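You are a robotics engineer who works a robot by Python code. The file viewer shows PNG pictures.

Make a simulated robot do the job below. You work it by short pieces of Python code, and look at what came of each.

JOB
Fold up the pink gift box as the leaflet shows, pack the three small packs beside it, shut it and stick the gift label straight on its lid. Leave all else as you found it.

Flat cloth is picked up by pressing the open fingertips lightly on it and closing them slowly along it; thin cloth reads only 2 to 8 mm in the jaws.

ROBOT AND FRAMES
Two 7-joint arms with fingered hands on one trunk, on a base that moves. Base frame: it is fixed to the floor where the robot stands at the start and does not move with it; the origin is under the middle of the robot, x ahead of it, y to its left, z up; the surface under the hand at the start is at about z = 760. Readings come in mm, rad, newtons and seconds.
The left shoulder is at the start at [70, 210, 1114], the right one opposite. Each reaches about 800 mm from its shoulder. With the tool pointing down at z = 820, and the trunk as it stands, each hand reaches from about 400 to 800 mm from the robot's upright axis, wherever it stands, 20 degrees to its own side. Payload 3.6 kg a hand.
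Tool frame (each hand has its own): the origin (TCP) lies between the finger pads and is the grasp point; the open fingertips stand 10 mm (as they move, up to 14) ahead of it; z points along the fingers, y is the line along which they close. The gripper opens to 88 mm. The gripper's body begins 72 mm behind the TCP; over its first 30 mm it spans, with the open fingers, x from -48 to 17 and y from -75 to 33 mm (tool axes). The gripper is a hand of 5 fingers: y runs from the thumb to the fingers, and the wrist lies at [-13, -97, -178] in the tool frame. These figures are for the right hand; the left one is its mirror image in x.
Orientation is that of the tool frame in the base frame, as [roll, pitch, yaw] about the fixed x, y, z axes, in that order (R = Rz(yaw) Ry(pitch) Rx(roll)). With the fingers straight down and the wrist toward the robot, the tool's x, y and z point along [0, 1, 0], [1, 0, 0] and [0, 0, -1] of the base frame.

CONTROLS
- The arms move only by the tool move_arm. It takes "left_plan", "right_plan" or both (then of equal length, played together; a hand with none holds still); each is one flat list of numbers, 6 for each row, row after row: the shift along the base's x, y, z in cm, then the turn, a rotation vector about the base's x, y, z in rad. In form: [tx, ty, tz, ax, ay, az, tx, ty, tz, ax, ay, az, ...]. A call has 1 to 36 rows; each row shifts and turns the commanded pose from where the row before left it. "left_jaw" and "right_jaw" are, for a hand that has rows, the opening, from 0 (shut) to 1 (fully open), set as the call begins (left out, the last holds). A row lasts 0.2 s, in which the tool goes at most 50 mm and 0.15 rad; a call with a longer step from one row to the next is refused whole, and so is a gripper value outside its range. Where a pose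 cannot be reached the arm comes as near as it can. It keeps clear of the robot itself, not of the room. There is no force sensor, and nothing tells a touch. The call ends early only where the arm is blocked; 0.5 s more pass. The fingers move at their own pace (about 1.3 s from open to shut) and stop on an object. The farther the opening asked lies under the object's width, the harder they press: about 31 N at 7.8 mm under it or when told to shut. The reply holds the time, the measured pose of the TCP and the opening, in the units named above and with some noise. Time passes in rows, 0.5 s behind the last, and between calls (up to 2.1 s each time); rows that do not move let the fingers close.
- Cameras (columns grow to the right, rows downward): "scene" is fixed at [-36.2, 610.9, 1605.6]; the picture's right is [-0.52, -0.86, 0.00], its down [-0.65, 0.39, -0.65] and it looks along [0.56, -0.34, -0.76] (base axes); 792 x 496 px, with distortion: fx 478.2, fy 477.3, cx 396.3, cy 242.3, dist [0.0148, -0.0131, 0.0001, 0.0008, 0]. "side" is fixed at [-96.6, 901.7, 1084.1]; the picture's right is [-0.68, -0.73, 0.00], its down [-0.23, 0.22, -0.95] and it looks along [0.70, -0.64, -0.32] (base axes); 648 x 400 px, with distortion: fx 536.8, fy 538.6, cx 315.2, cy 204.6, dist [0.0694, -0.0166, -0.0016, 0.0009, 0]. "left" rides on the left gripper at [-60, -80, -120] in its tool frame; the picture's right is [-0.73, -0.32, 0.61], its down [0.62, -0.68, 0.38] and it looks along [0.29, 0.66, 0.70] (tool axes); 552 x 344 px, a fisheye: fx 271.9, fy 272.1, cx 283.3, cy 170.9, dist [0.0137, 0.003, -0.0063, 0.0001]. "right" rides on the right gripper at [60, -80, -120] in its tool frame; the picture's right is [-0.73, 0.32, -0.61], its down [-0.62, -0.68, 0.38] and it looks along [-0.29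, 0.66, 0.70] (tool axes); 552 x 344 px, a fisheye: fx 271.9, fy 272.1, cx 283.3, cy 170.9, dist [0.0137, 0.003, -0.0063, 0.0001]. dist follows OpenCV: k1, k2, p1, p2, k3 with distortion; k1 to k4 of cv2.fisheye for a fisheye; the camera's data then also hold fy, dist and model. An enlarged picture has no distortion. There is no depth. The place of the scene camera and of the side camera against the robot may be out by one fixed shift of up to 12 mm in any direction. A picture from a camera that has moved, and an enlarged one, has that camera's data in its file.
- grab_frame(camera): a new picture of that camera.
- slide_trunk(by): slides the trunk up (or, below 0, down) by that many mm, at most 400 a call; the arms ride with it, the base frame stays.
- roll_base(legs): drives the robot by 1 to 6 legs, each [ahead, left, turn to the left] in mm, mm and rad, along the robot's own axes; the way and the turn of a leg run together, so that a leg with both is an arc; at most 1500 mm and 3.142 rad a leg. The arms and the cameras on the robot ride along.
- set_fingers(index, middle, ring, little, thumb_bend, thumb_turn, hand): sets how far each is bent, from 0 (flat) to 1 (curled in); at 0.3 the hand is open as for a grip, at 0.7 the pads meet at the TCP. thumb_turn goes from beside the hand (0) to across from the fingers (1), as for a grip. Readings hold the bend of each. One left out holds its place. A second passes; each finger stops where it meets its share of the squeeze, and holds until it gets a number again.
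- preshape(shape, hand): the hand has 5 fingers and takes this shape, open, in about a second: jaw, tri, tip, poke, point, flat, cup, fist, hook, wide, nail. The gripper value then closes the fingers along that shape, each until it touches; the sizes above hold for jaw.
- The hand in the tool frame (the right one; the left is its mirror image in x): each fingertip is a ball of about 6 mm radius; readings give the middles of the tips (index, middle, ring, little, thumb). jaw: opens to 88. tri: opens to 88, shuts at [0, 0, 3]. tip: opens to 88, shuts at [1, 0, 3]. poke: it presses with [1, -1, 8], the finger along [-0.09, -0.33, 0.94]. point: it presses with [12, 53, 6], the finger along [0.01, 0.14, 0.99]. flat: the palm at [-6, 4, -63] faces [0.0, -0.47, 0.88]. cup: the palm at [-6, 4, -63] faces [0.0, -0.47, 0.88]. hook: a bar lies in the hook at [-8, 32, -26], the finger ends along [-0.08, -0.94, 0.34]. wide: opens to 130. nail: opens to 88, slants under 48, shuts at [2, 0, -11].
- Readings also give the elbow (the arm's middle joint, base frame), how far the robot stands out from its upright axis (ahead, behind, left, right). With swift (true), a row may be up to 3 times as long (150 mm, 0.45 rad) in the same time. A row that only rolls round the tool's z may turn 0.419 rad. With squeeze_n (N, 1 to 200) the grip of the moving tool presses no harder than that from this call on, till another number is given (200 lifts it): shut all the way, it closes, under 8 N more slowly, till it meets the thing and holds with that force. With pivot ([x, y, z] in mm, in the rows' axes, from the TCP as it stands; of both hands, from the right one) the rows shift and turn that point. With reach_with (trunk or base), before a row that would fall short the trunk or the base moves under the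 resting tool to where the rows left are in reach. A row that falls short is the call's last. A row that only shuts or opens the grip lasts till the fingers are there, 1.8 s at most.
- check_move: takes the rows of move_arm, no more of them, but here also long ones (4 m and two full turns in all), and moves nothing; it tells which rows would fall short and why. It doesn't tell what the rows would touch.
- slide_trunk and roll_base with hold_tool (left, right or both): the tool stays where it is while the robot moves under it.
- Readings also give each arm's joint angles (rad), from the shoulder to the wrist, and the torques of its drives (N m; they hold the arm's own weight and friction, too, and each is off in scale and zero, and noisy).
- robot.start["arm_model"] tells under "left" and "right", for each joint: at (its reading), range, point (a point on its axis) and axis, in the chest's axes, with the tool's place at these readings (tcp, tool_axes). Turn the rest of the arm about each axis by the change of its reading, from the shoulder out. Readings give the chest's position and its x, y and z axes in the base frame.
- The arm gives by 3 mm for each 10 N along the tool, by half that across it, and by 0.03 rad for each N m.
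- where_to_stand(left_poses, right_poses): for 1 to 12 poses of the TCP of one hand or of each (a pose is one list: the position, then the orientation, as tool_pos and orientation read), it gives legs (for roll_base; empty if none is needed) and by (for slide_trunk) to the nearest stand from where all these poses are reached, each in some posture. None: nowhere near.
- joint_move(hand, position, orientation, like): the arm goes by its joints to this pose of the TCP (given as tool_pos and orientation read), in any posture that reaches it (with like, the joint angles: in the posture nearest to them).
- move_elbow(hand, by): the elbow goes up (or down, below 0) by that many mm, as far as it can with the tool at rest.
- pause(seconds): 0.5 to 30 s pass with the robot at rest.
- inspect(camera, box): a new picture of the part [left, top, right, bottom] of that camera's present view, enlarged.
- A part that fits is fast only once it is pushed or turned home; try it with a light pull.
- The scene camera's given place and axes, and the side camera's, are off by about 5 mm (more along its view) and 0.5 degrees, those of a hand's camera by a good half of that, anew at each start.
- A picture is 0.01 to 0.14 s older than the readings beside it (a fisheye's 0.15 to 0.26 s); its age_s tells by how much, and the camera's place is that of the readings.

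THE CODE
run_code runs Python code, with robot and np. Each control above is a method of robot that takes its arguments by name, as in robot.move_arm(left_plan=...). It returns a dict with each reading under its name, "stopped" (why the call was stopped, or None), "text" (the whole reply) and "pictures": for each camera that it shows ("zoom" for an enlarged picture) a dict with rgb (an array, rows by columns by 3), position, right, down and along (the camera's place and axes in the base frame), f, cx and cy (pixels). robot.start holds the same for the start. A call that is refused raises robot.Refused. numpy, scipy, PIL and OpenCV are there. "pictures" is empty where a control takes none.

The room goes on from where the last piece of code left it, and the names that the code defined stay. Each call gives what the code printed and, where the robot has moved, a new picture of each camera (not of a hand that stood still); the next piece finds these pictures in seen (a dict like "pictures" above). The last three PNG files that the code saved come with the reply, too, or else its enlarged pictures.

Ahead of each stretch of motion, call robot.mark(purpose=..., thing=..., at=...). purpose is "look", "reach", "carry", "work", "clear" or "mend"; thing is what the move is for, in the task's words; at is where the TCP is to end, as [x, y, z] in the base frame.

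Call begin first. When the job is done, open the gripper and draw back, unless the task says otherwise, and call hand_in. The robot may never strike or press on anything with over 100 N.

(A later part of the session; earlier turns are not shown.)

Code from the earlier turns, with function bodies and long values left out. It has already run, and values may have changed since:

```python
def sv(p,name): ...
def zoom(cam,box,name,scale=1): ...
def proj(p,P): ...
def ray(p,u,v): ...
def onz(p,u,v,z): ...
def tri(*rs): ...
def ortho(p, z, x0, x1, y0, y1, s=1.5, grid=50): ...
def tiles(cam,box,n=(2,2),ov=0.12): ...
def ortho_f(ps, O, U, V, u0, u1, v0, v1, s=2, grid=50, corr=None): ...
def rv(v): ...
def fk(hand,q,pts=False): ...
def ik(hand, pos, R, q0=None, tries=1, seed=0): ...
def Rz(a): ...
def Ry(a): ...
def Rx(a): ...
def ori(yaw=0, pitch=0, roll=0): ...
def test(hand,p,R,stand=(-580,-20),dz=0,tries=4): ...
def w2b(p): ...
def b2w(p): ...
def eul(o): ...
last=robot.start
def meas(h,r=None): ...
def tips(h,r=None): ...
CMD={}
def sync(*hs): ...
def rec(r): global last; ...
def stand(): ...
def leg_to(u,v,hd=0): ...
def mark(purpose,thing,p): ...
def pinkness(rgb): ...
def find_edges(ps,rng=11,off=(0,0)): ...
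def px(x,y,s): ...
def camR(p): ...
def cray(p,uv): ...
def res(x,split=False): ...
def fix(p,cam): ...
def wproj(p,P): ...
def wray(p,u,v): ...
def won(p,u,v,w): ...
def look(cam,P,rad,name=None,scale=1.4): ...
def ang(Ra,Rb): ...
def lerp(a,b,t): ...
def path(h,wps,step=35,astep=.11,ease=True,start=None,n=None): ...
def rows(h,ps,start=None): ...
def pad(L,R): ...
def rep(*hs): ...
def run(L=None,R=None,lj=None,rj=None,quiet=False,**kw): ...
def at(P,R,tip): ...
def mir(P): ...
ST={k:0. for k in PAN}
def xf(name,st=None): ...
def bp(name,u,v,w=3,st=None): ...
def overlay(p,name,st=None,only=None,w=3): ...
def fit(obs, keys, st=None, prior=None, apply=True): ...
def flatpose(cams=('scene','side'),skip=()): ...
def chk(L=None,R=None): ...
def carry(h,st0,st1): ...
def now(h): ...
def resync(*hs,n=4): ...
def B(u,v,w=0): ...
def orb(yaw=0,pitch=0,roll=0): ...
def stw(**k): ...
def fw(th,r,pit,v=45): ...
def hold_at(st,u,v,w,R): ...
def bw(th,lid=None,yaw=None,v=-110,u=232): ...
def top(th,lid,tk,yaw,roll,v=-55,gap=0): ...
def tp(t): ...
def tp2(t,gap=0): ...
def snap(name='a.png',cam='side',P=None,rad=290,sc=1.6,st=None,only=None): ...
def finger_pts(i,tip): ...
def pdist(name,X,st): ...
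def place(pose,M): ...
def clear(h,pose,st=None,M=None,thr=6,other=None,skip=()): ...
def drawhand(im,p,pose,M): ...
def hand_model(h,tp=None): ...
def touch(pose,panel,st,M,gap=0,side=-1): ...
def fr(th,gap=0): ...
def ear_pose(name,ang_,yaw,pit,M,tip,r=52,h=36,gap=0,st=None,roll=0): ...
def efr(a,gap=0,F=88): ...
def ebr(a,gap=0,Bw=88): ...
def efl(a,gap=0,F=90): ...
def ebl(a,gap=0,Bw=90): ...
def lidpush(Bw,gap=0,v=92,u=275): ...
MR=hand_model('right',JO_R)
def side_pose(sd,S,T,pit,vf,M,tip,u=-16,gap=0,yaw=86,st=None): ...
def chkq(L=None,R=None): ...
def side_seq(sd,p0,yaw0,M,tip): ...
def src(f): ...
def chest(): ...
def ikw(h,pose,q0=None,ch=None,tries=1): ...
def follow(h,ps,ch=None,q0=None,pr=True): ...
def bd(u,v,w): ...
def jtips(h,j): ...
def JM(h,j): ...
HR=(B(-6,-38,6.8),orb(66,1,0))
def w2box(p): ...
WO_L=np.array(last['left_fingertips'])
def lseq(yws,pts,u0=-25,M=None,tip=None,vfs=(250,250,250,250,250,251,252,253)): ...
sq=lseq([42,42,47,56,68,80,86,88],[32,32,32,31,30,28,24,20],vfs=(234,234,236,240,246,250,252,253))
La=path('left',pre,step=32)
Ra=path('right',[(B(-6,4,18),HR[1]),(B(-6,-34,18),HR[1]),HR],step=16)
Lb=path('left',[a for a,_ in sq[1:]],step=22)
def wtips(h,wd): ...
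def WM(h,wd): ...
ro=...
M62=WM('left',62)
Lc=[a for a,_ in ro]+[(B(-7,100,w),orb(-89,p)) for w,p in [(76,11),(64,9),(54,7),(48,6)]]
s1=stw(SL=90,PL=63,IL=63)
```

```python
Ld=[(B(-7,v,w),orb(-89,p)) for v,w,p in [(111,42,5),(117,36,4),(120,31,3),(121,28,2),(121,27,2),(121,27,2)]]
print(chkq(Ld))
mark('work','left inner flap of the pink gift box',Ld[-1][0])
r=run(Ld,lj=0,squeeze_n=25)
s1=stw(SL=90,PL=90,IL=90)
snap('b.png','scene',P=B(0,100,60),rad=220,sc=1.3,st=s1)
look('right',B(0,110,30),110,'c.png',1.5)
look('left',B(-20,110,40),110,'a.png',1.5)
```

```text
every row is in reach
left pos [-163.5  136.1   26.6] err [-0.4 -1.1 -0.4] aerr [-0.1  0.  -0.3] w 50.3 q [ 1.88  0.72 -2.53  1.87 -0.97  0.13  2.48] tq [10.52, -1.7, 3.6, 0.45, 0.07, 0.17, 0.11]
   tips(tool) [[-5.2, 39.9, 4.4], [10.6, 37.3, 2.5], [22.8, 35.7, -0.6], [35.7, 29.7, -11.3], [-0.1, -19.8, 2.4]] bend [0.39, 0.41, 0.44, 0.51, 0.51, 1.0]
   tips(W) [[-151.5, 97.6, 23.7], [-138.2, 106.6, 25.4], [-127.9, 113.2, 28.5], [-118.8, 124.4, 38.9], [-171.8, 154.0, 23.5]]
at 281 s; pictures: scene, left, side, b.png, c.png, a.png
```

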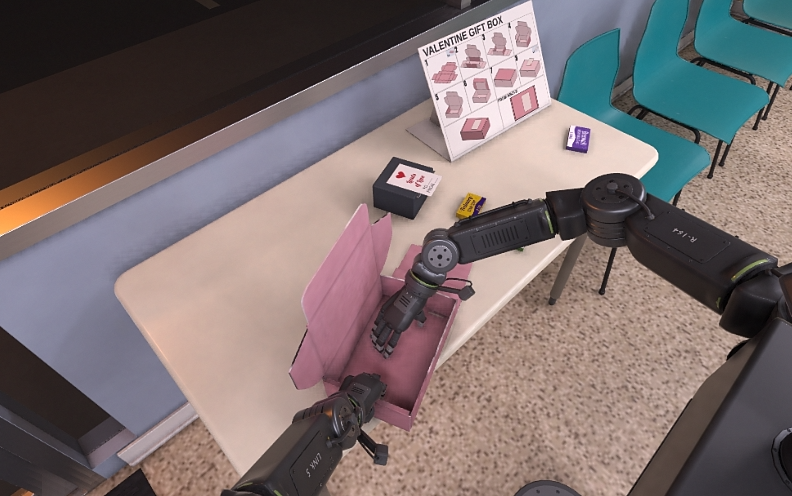

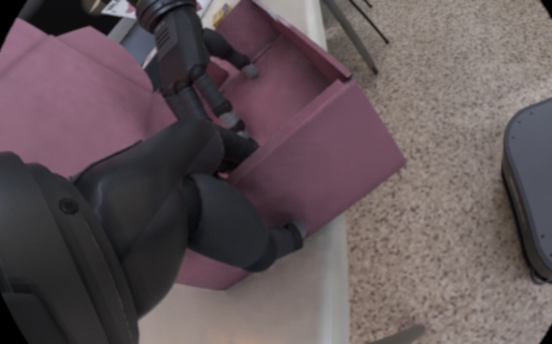

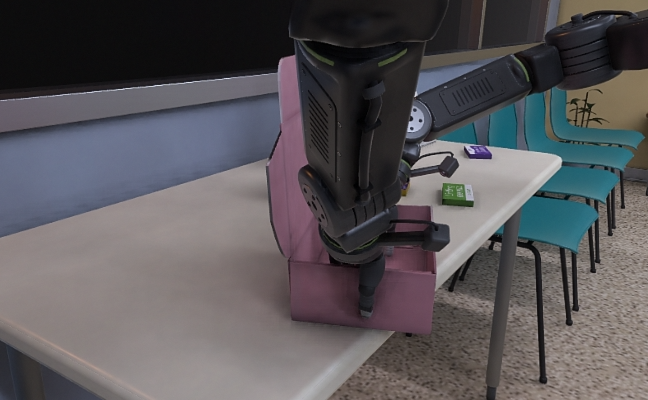

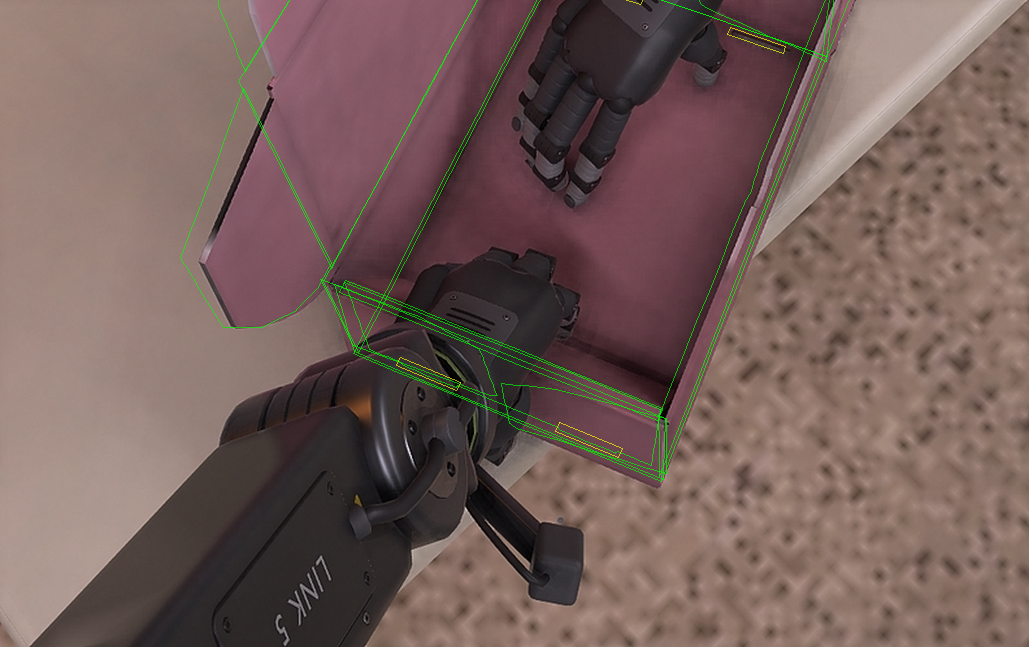

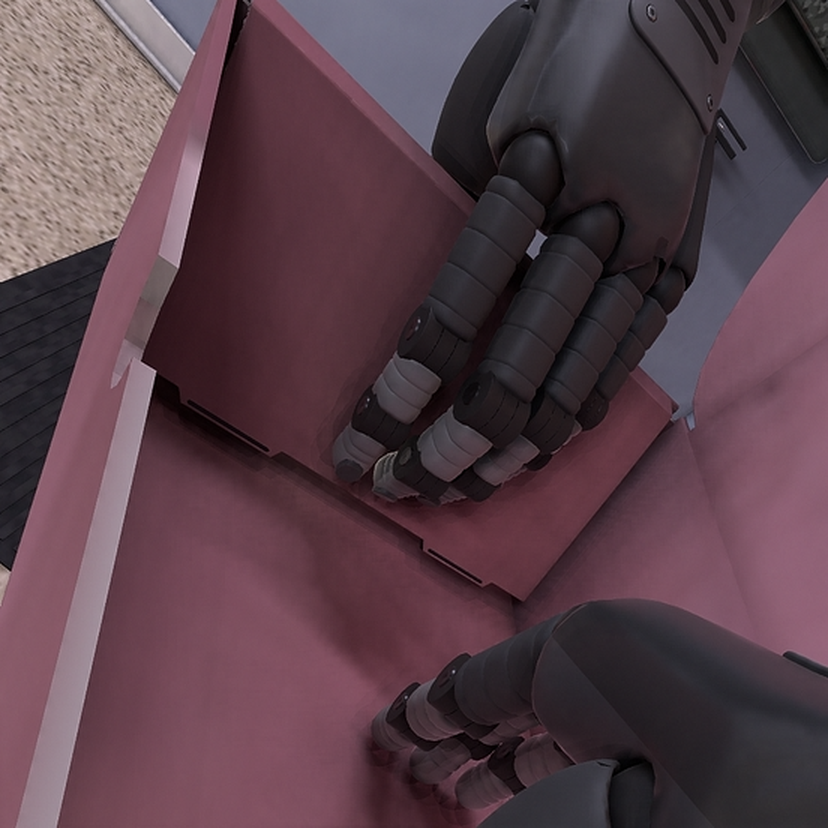

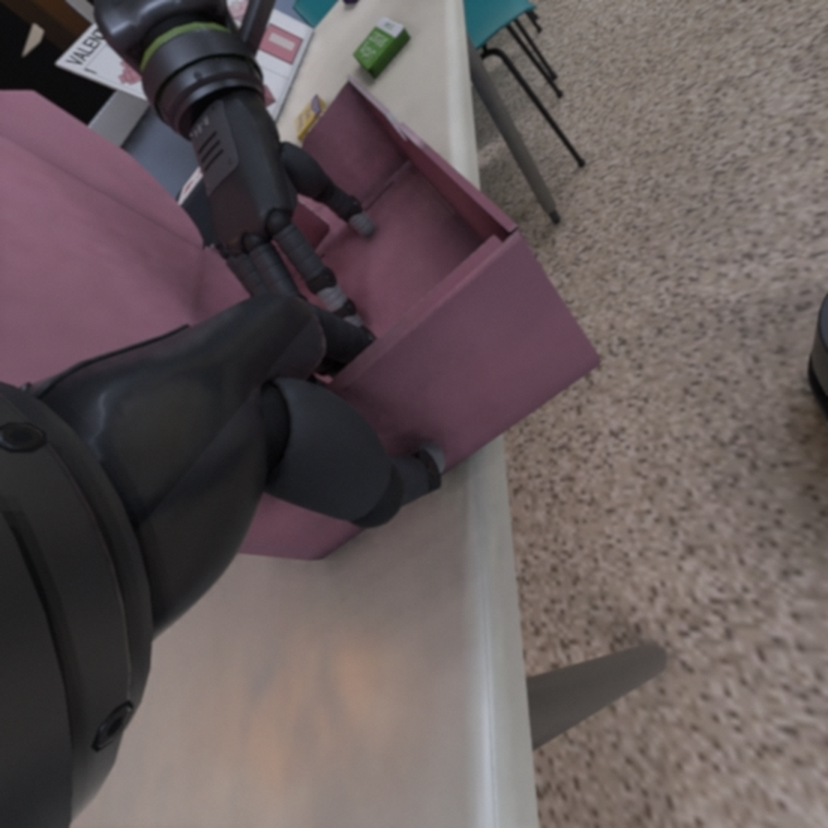

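```python
r=run([CMD['left']],lj=0)
look('right',B(0,110,30),110,'c.png',1.5)
look('scene',B(-20,110,40),150,'a.png',1.3)
```

```text
left pos [-164.   137.3   24.6] err [-1.   0.  -2.4] aerr [ 0.1  0.4 -0.4] w 27.8 q [ 1.87  0.72 -2.53  1.87 -0.97  0.14  2.47] tq [11.65, -2.53, 7.49, 0.21, 0.2, -1.17, 0.1]
   tips(tool) [[-5.3, 27.4, 3.1], [9.7, 28.0, 3.6], [22.8, 27.0, 0.1], [36.1, 32.0, -9.7], [-0.8, -3.8, 0.7]] bend [0.51, 0.5, 0.51, 0.48, 0.77, 1.0]
   tips(W) [[-157.4, 110.1, 22.4], [-143.5, 115.7, 21.8], [-132.0, 122.2, 25.2], [-118.0, 123.5, 35.1], [-166.3, 140.4, 23.8]]
at 285 s; pictures: scene, side, c.png, a.png
```

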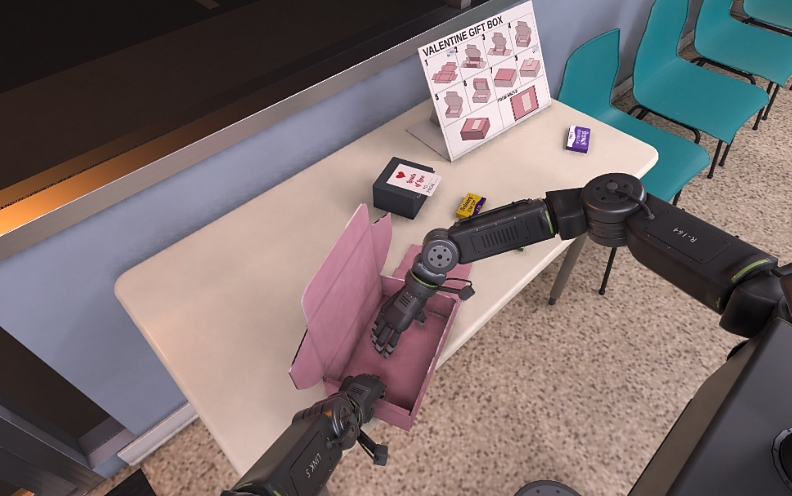

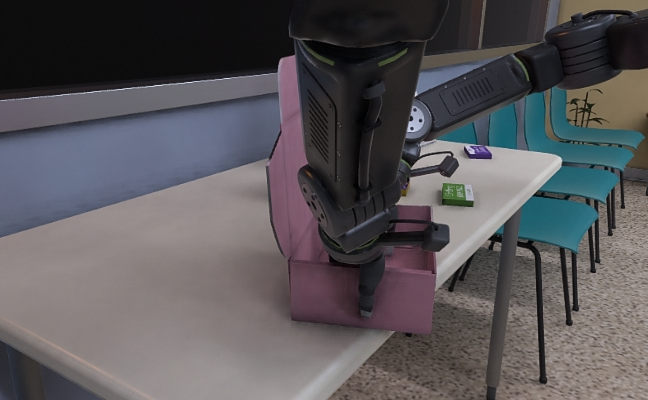

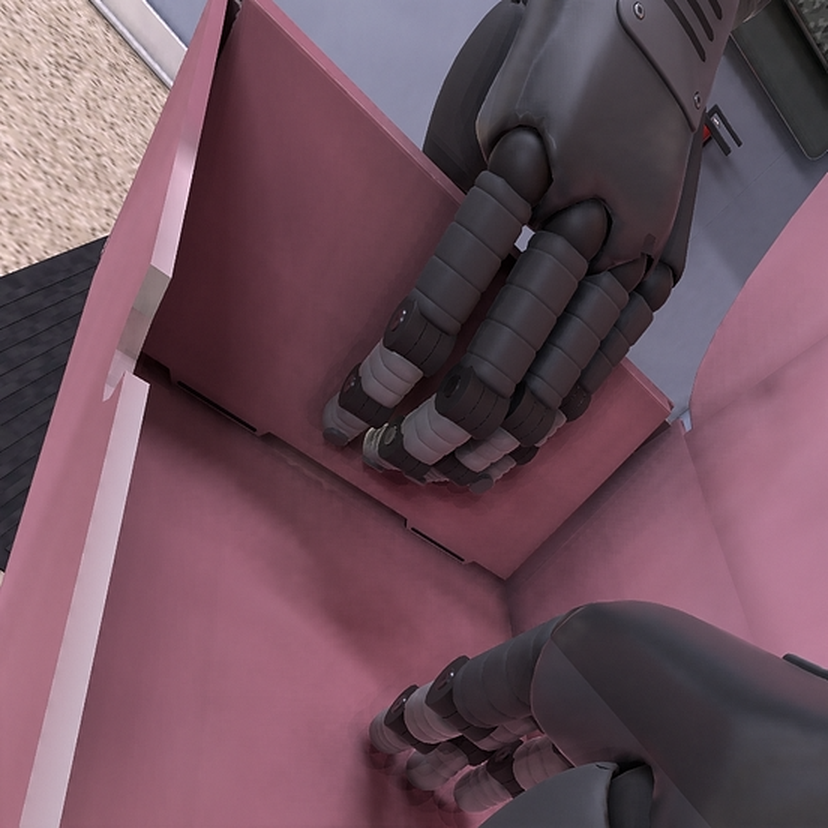

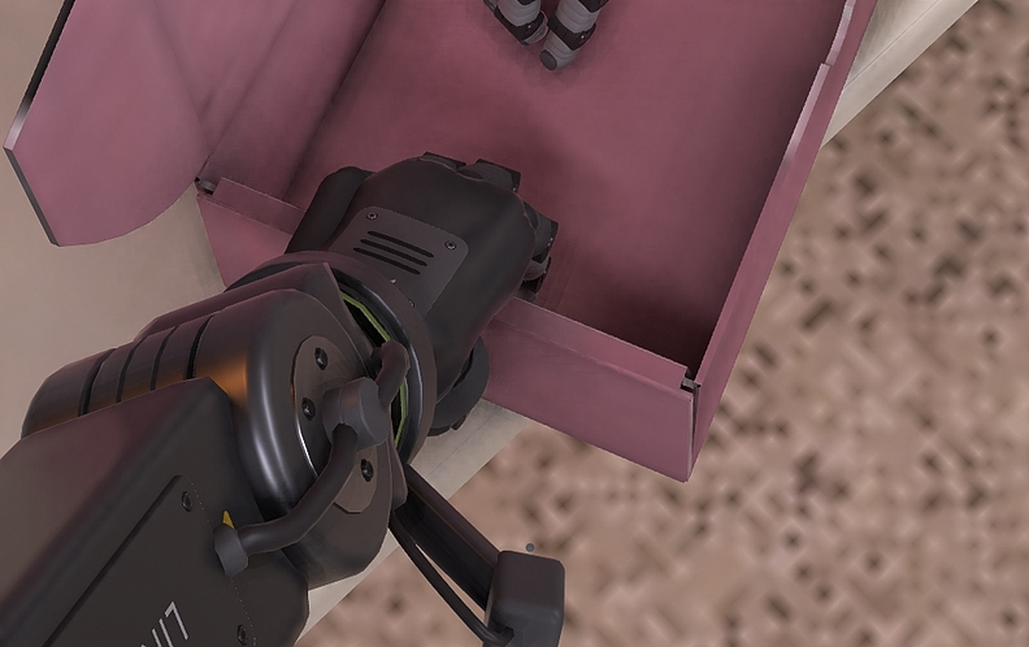

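```python
pr_=look('right',B(0,110,30),110,None,1.5)
ps_=look('scene',B(-20,110,40),150,None,1.3)
pd_=look('side',B(0,120,40),130,None,1.5)
s1=stw(SL=90,PL=85,IL=80,B=88,F=88)
overlay(pr_,'c.png',s1);overlay(ps_,'a.png',s1);overlay(pd_,'b.png',s1)
r=rec(robot.pause(seconds=0.5));rep('left','right')
```

```text
left pos [-164.1  137.7   24.4] err [-1.1  0.5 -2.6] aerr [ 0.1  0.4 -0.5] w 22.0 q [ 1.87  0.72 -2.53  1.87 -0.97  0.14  2.47] tq [12.13, -2.76, 7.83, 0.3, 0.19, -1.41, 0.12]
   tips(tool) [[-4.9, 22.8, 3.4], [9.2, 24.3, 2.1], [23.0, 23.7, -0.8], [36.1, 32.0, -9.7], [-0.8, -1.1, -0.2]] bend [0.54, 0.54, 0.55, 0.48, 0.72, 1.0]
   tips(W) [[-159.1, 114.8, 21.7], [-145.7, 119.3, 23.0], [-133.4, 125.7, 25.8], [-118.1, 123.8, 34.9], [-165.3, 138.4, 24.6]]
right pos [-95.4 -10.   10.8] err [ 2.1 -2.4  4. ] aerr [ 0.4 -0.4 -0.5] w 77.7 q [ 1.36  0.41 -1.8   1.27  2.05 -0.74 -1.  ] tq [8.99, -1.72, 1.69, 0.08, -0.13, -0.47, -0.01]
   tips(tool) [[5.1, 48.6, 1.8], [-9.3, 50.2, 3.2], [-23.6, 50.8, -0.4], [-35.8, 48.5, -15.6], [0.8, -47.7, 0.4]] bend [0.3, 0.3, 0.3, 0.3, 0.38, 0.97]
   tips(W) [[-100.1, 38.6, 10.2], [-85.7, 40.2, 8.9], [-71.4, 40.5, 12.6], [-59.3, 37.7, 27.9], [-96.7, -57.7, 9.2]]
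at 290 s; pictures: scene, left, side, c.png, a.png, b.png
```

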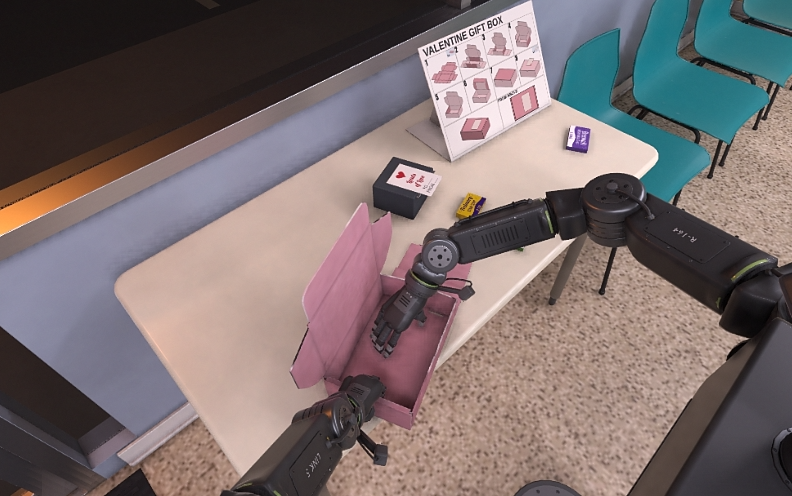

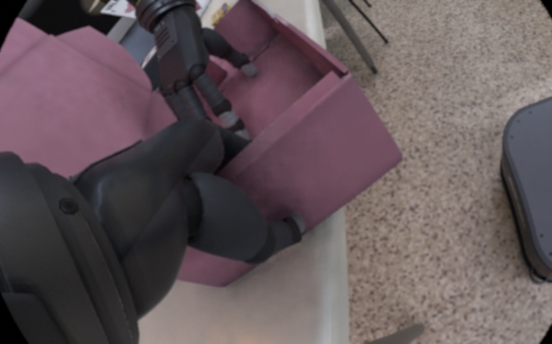

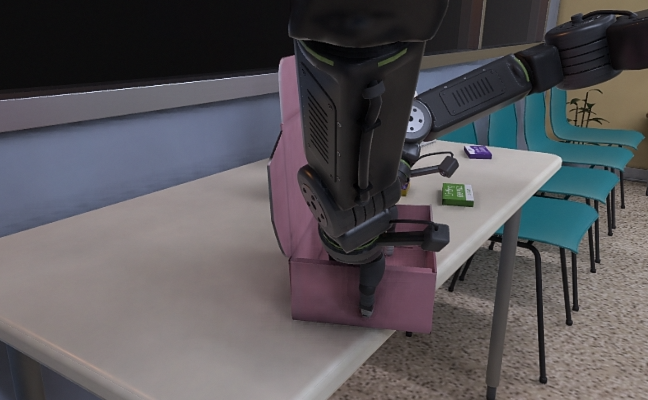

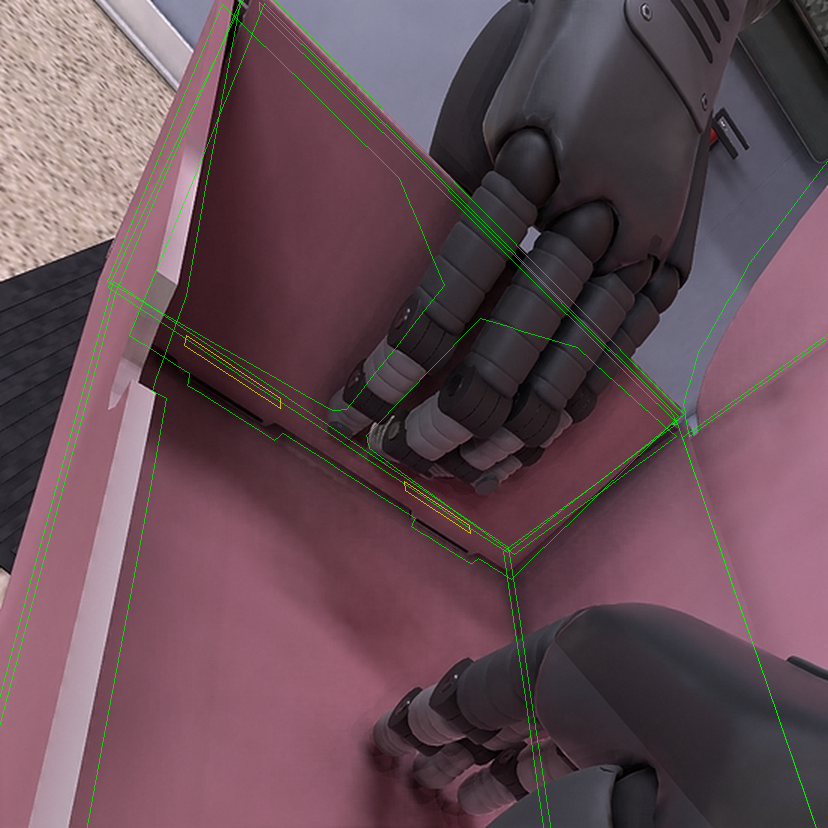

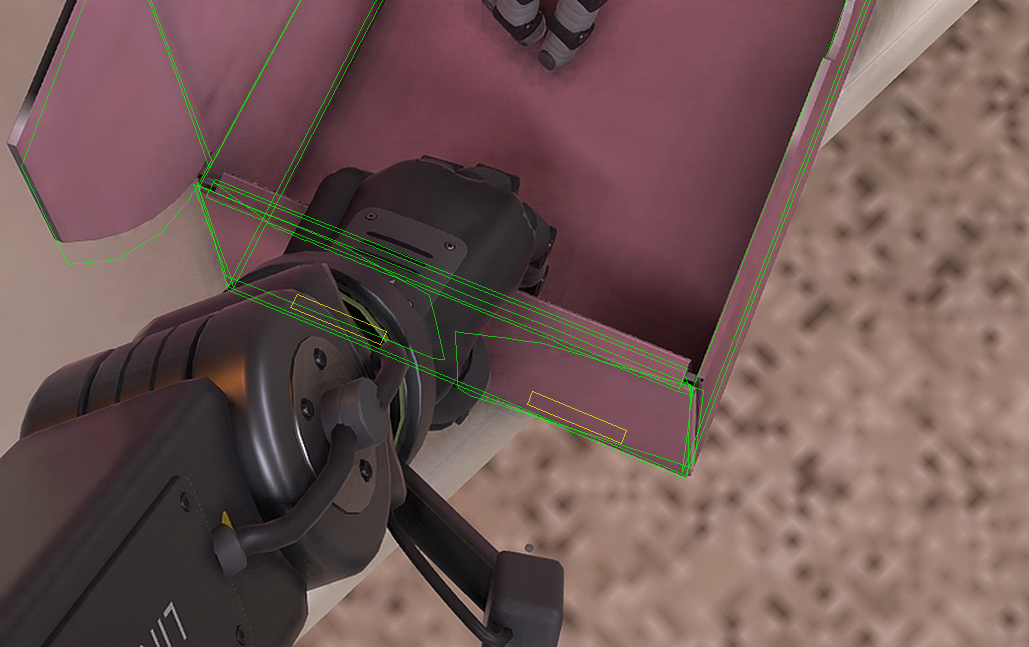

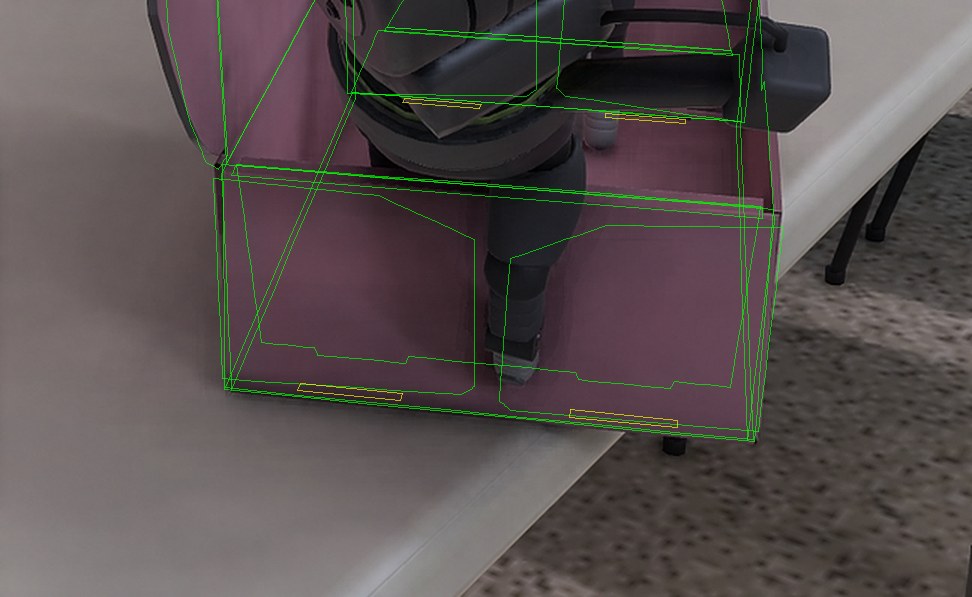

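```python
Ld=[(B(-7,v,w),orb(-89,2)) for v,w in [(124,25.5),(127,24),(129,24),(129,24),(129,24)]]
print(chkq(Ld))
r=run(Ld,lj=0,squeeze_n=200)
rep('right')
pr_=look('right',B(0,110,30),110,'c.png',1.5)
ps_=look('scene',B(-20,110,40),150,'a.png',1.3)
```

```text
every row is in reach
left pos [-166.9  141.9   24.5] err [-0.7 -2.6  0.5] aerr [ 0.1  0.2 -0.8] w 15.9 q [ 1.87  0.74 -2.53  1.88 -0.97  0.15  2.45] tq [9.76, -0.15, 3.47, -0.79, 0.0, -0.15, 0.11]
   tips(tool) [[-4.0, 19.1, 2.7], [10.5, 21.2, 2.3], [23.0, 20.7, -0.9], [36.0, 29.9, -10.0], [-1.1, 4.3, -0.7]] bend [0.58, 0.57, 0.57, 0.5, 0.76, 1.0]
   tips(W) [[-162.7, 122.8, 22.4], [-148.7, 126.8, 22.9], [-137.5, 132.5, 26.0], [-122.0, 129.7, 35.4], [-166.2, 137.6, 25.4]]
right pos [-95.2 -10.7  12. ] err [ 2.4 -3.   5.2] aerr [ 0.3 -0.4 -0.5] w 77.9 q [ 1.36  0.41 -1.8   1.27  2.05 -0.75 -0.99] tq [8.32, -0.97, 1.72, -0.43, -0.03, -0.66, -0.02]
   tips(tool) [[5.1, 48.6, 1.8], [-9.2, 51.2, 2.7], [-23.6, 50.8, -0.4], [-35.8, 48.5, -15.6], [0.4, -45.9, -0.1]] bend [0.3, 0.29, 0.3, 0.3, 0.38, 0.98]
   tips(W) [[-99.8, 38.0, 11.3], [-85.5, 40.5, 10.5], [-71.1, 39.9, 13.7], [-59.1, 37.1, 29.0], [-96.0, -56.6, 11.1]]
at 295 s; pictures: scene, left, side, c.png, a.png
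```

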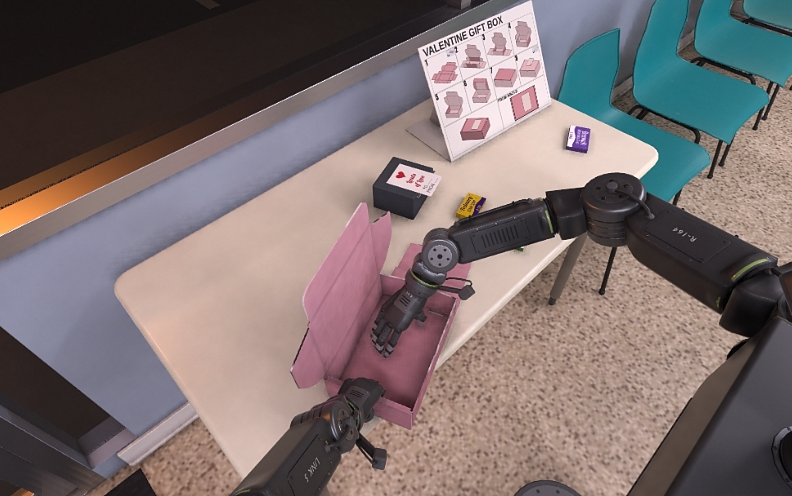

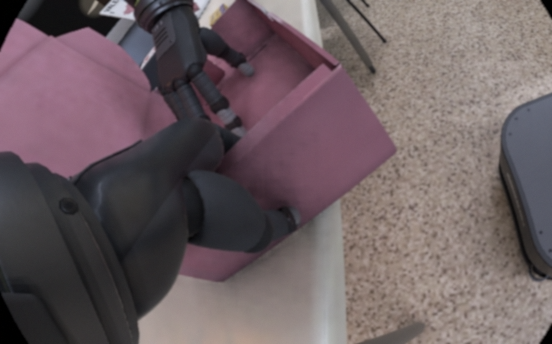

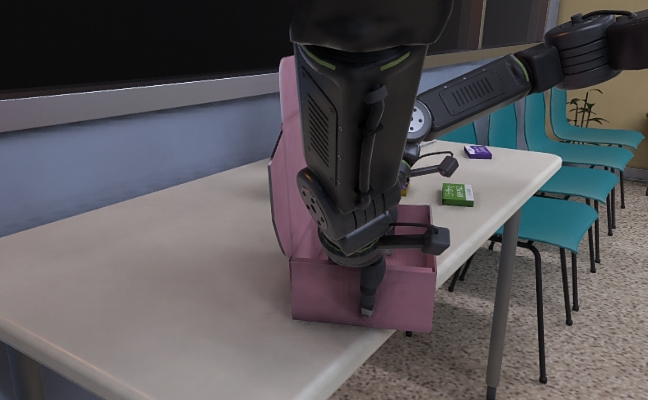

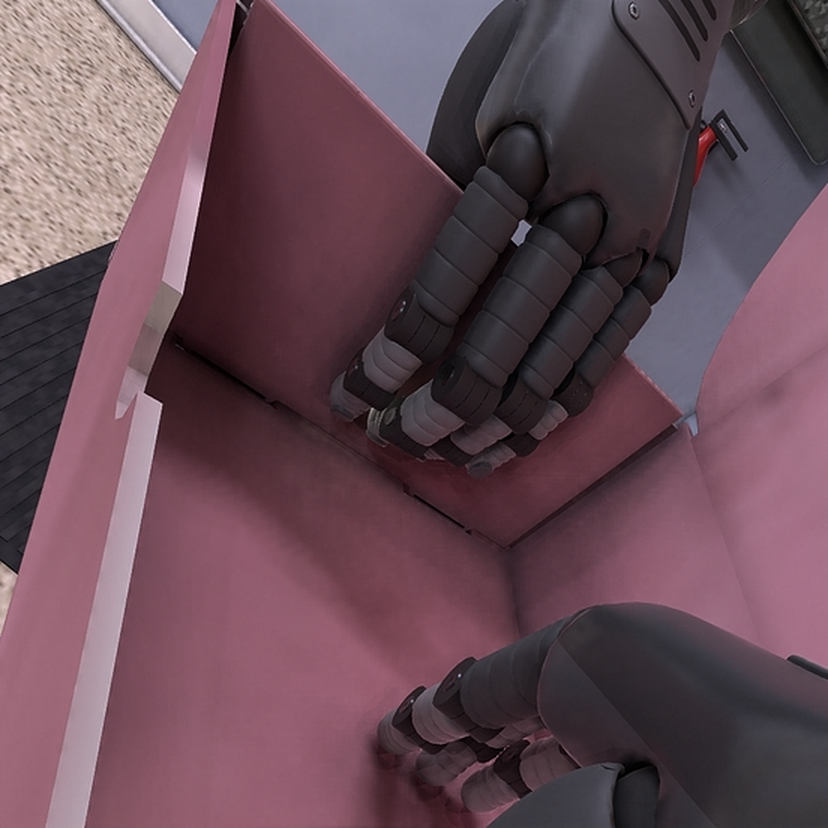

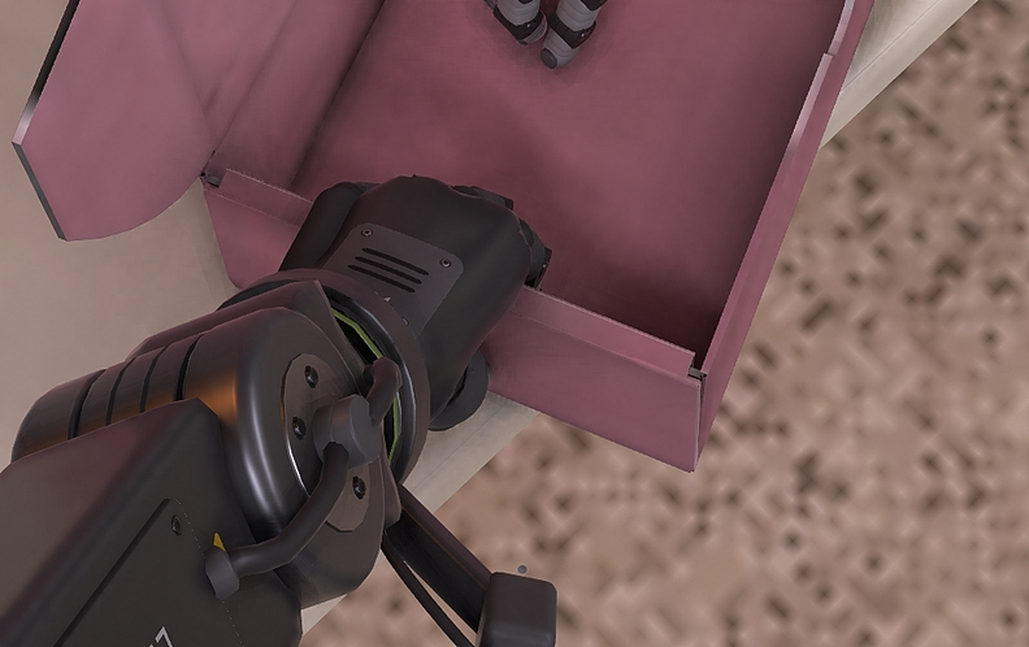

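```python
ST.update(SL=90,PL=90,IL=90,B=90,F=90,eFL=90,eBL=90)
pr_=look('right',B(0,112,3),62,'c.png',1.5)
ps_=snap('a.png','scene',P=B(20,-20,80),rad=330,sc=1.6)
pd_=snap('b.png','side',P=B(20,60,110),rad=280,sc=1.6)
```

```text
at 299 s; pictures: c.png, a.png, b.png
```

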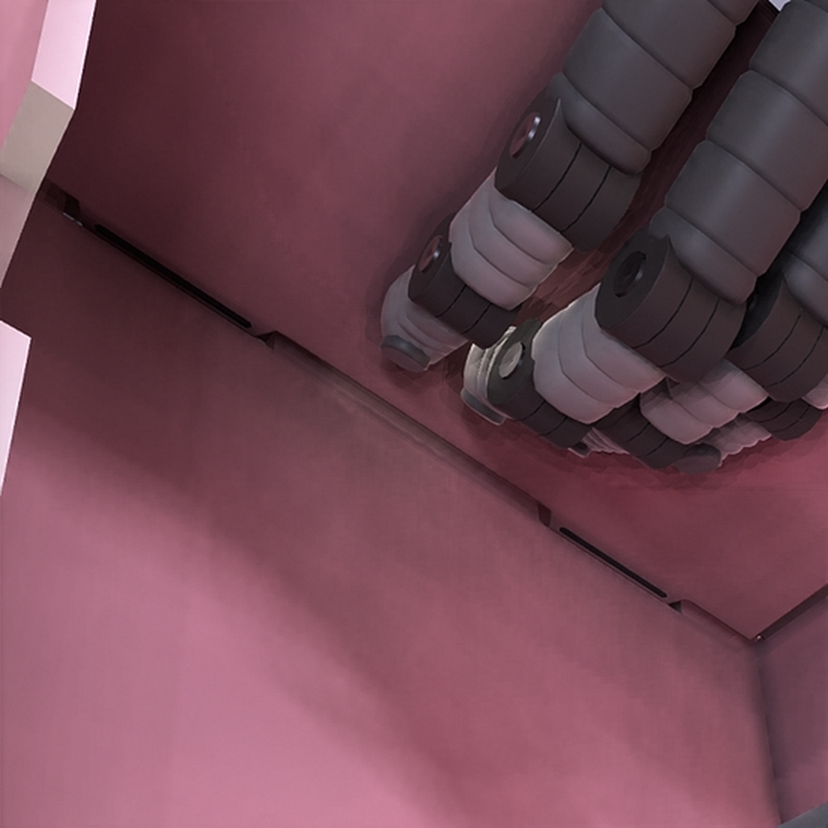

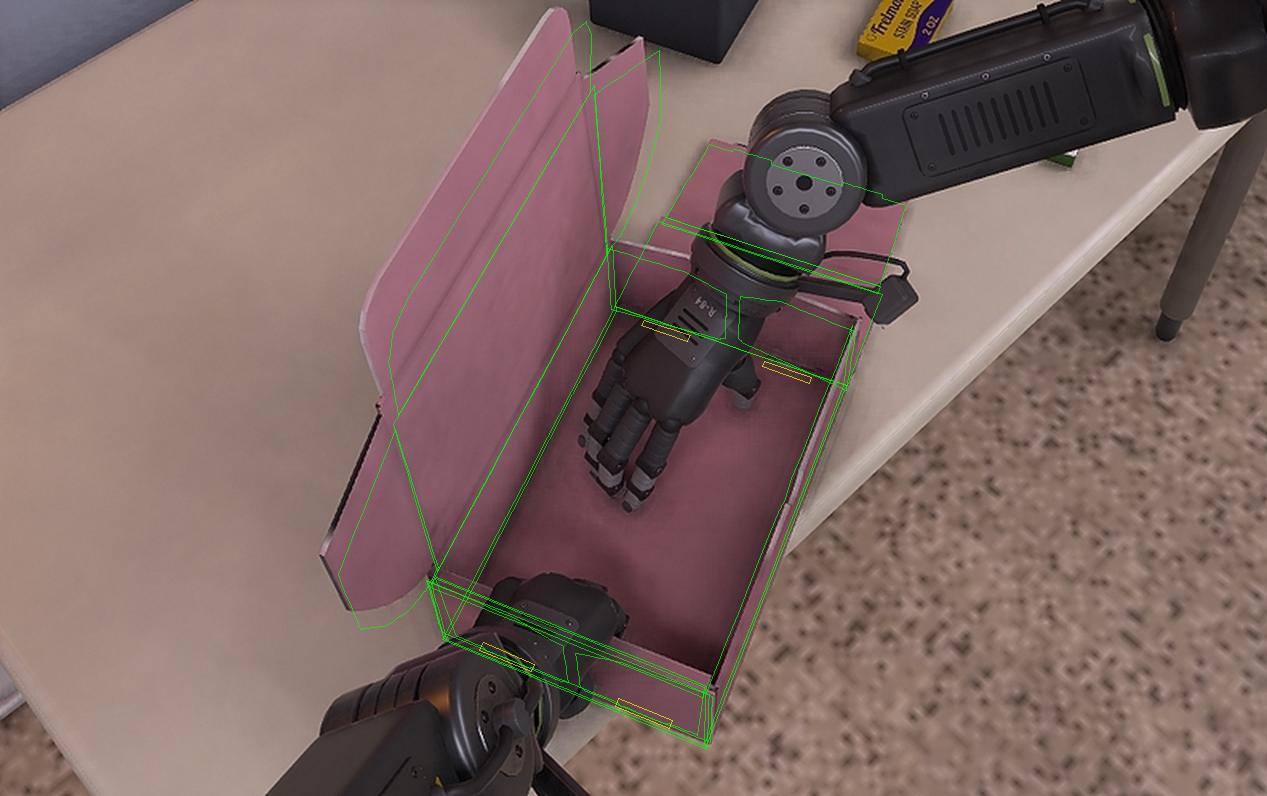

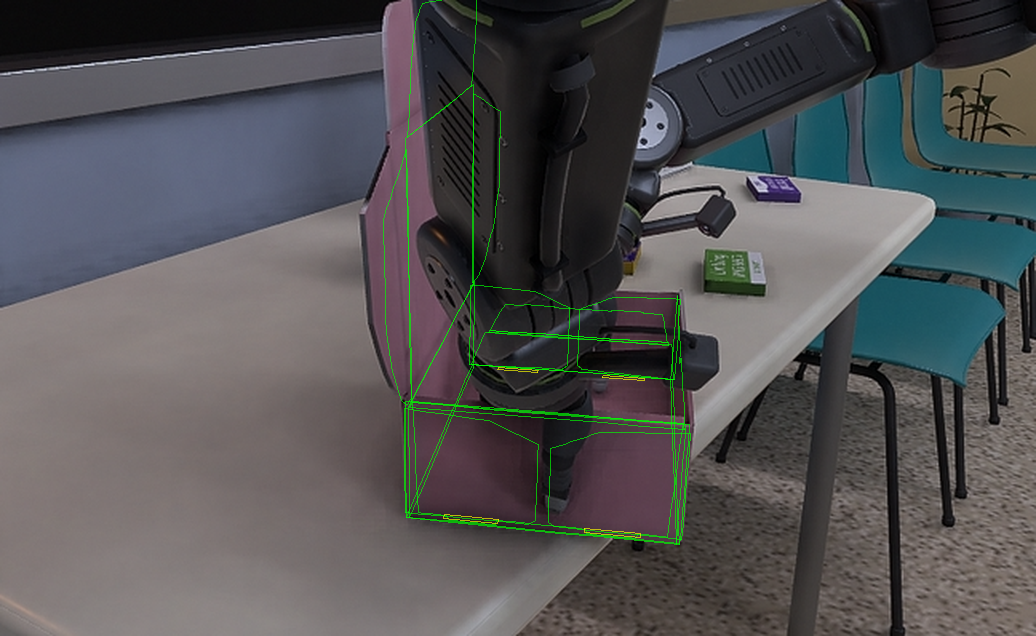

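```python
p1=look('scene',B(-70,115,35),70,'a.png',1.0)
p2=look('scene',B(0,-160,30),150,'b.png',1.2)
p3=look('right',B(45,112,3),30,'c.png',1.5)
```

```text
at 303 s; pictures: a.png, b.png, c.png
```

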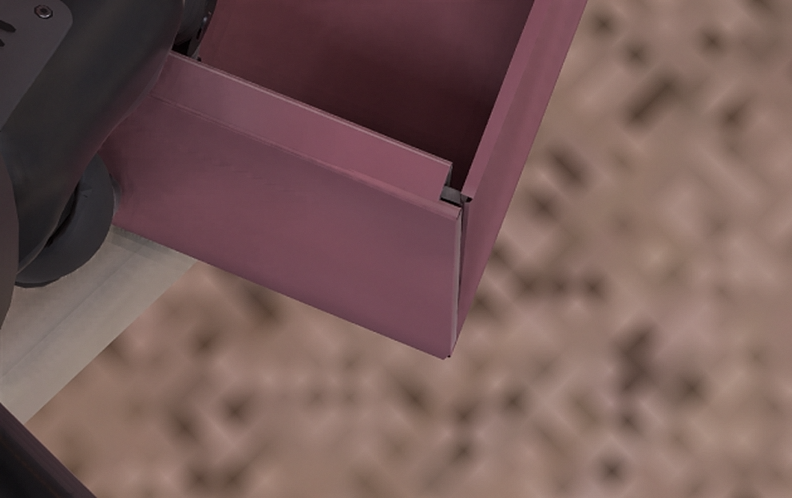

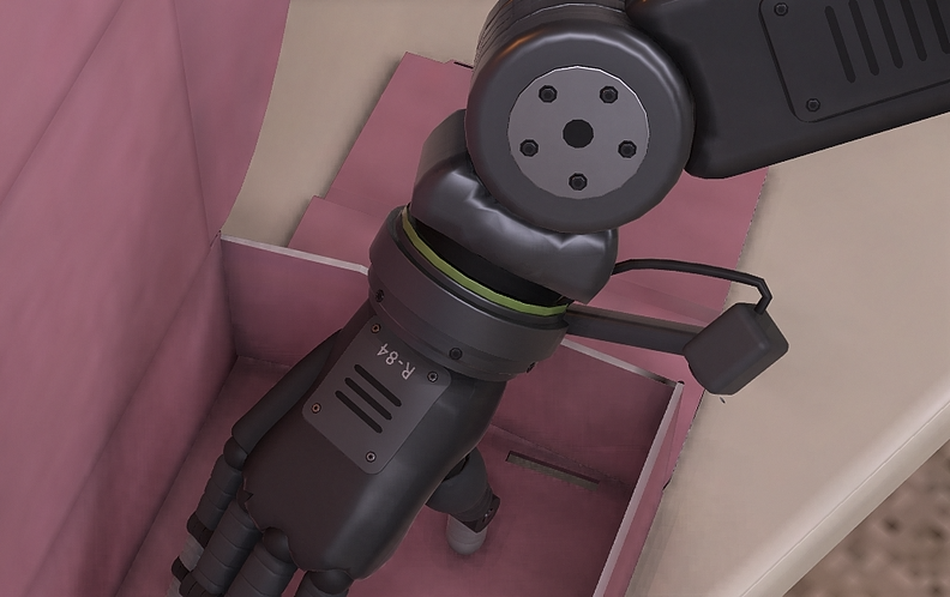

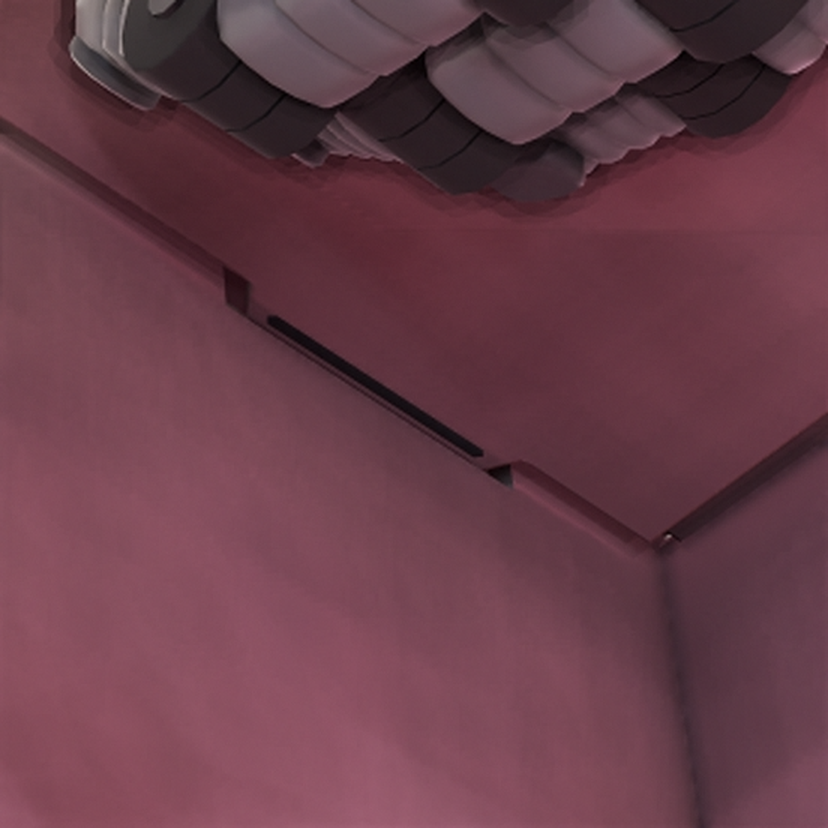

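```python
fit([(p1,(447,358),'base',(-80,123,0.5)),(p2,(407,53),'IR',(73,-274,3)),(p2,(314,197),'SR',(80,-197,3))],['u','v','yaw'])
fit([(ps_,(322,556),'wL',(277,176,3)),(ps_,(641,38),'wR',(277,-176,0)),(ps_,(380,403),'lid',(305.5,112.5,0))],['lid','wR','wL'])
print(w2box(meas('left')[0]).round(1))
def turn_path(h,st1,n):
    return [carry(h,ST,{**ST,**{k:ST[k]+(st1[k]-ST[k])*f for k in st1}}) for f in (1-np.cos(np.linspace(0,np.pi,n+1)[1:]))/2]
for tgt in [(-115,-20,-22),(-125,-10,-16),(-135,0,-12),(-145,10,-8)]:
    print(tgt,chkq(turn_path('left',dict(zip(('u','v','yaw'),tgt)),12)))
```

```text
{'u': -106.0, 'v': 24.7, 'yaw': 24.0} res [0.1 0.7 0.6]
{'lid': -3.8, 'wR': 6.3, 'wL': -2.8} res [0.5 0.2 2.6]
[ -7.9 131.9  24.5]
(-115, -20, -22) every row is in reach
(-125, -10, -16) every row is in reach
(-135, 0, -12) every row is in reach
(-145, 10, -8) every row is in reach
at 306 s; pictures: scene, side
```

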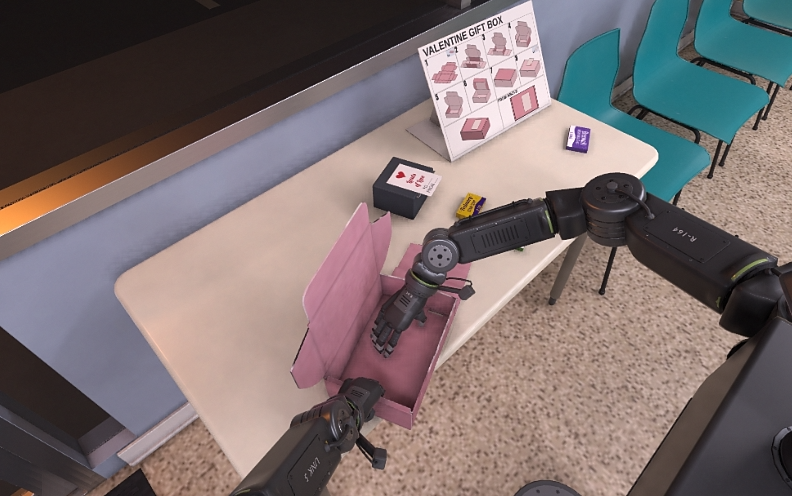

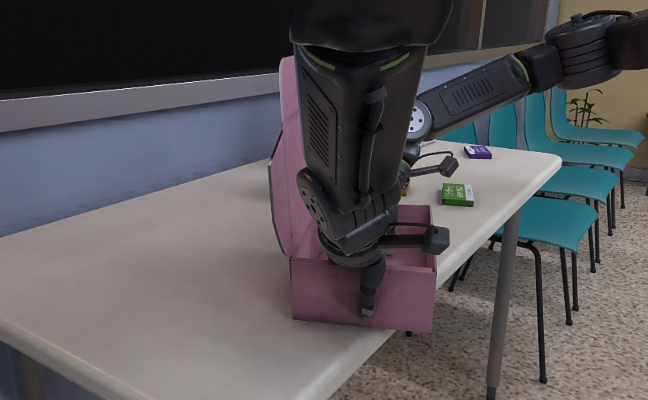

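```python
ST['wL']=2
TG=dict(u=-122,v=-15,yaw=-20)
ST0=dict(ST);ST1={**ST,**TG}
def withst(st,f):
    global ST
    o=ST;ST=st
    try: return f()
    finally: ST=o
WO_R=WO_L*[-1,1,1];MRW=hand_model('right',wtips('right',130).tolist());WO_R=wtips('right',130)
def rseq(yws,pts,u0=-25,vfs=(234,234,236,240,246,250,252,253)):
    seq=[(0,0),(8,3),(18,8),(30,12),(45,14),(60,14),(75,14),(88,14)]
    return [side_pose('R',S,T,pit,vf,MRW,WO_R[1],u=np.interp(S,[0,88],[u0,0]),yaw=yw) for (S,T),vf,yw,pit in zip(seq,vfs,yws,pts)]
def rplan():
    sq=rseq([42,42,47,56,68,80,86,88],[32,32,32,31,30,28,24,20]);s0=sq[0][0]
    pre=[(s0[0]+bd(-8,-72,130),s0[1]),(s0[0]+bd(-8,-74,25),s0[1]),(s0[0]+bd(-5,-52,-6),s0[1]),(s0[0]+bd(0,-8,-10),s0[1])]
    return sq,pre
sqR,preR=withst(ST1,rplan)
p0_,R0_=CMD['right']
Ra=path('right',[(p0_+[0,0,45],R0_),(p0_+[-12,-8,100],ori(84,4)),(np.array([-190,-130,118.]),ori(62,16)),(np.array([-280,-270,95.]),ori(38,27)),preR[0]],step=36)
n=len(Ra);k0=4
fr_=np.r_[np.zeros(k0),(1-np.cos(np.linspace(0,np.pi,n-k0+1)[1:]))/2]
sts=[{**ST0,**{k:ST0[k]+(TG[k]-ST0[k])*f for k in TG}} for f in fr_]
Lt=[carry('left',ST0,s) for s in sts]
MLc=hand_model('left',last['left_fingertips'])
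print(n,preR[0][0].round(0))
for a,b,s in zip(Ra,Lt,sts): print(a[0].round(0),round(s['yaw']),clear('right',a,s,MR,thr=15,other=(b,MLc),skip=('base','table')))
print(chkq(Lt,Ra))
Rb=path('right',preR[1:],step=32,start=Ra[-1]);Rc_=path('right',[a for a,_ in sqR[1:]],step=24,start=Rb[-1])
print(chkq(None,Ra+Rb+Rc_))
```

```text
16 [-311. -303.   52.]
[-98.  -8.  24.] 24 
[-99.  -8.  57.] 24 
[-106.  -13.   90.] 24 
[-119.  -29.  108.] 24 
[-138.  -56.  111.] 23 
[-157.  -83.  113.] 21 
[-176. -110.  116.] 18 
[-195. -138.  117.] 13 
[-213. -166.  112.] 8 
[-231. -194.  107.] 2 
[-250. -223.  103.] -4 
[-268. -251.   98.] -9 
[-284. -274.   90.] -14 
[-295. -286.   75.] -17 
[-306. -297.   59.] -19 
[-311. -303.   52.] -20 
right hand would fall short: row 15 (row 15: joint 3 at its end (1 is at the shoulder); short by 10.0 mm and 0.052 rad; another posture of the arm rea
right hand would fall short: row 15, 30, 31, 32 (row 15: joint 3 at its end (1 is at the shoulder); short by 10.0 mm and 0.052 rad; another posture of
at 308 s; pictures: scene, side
```

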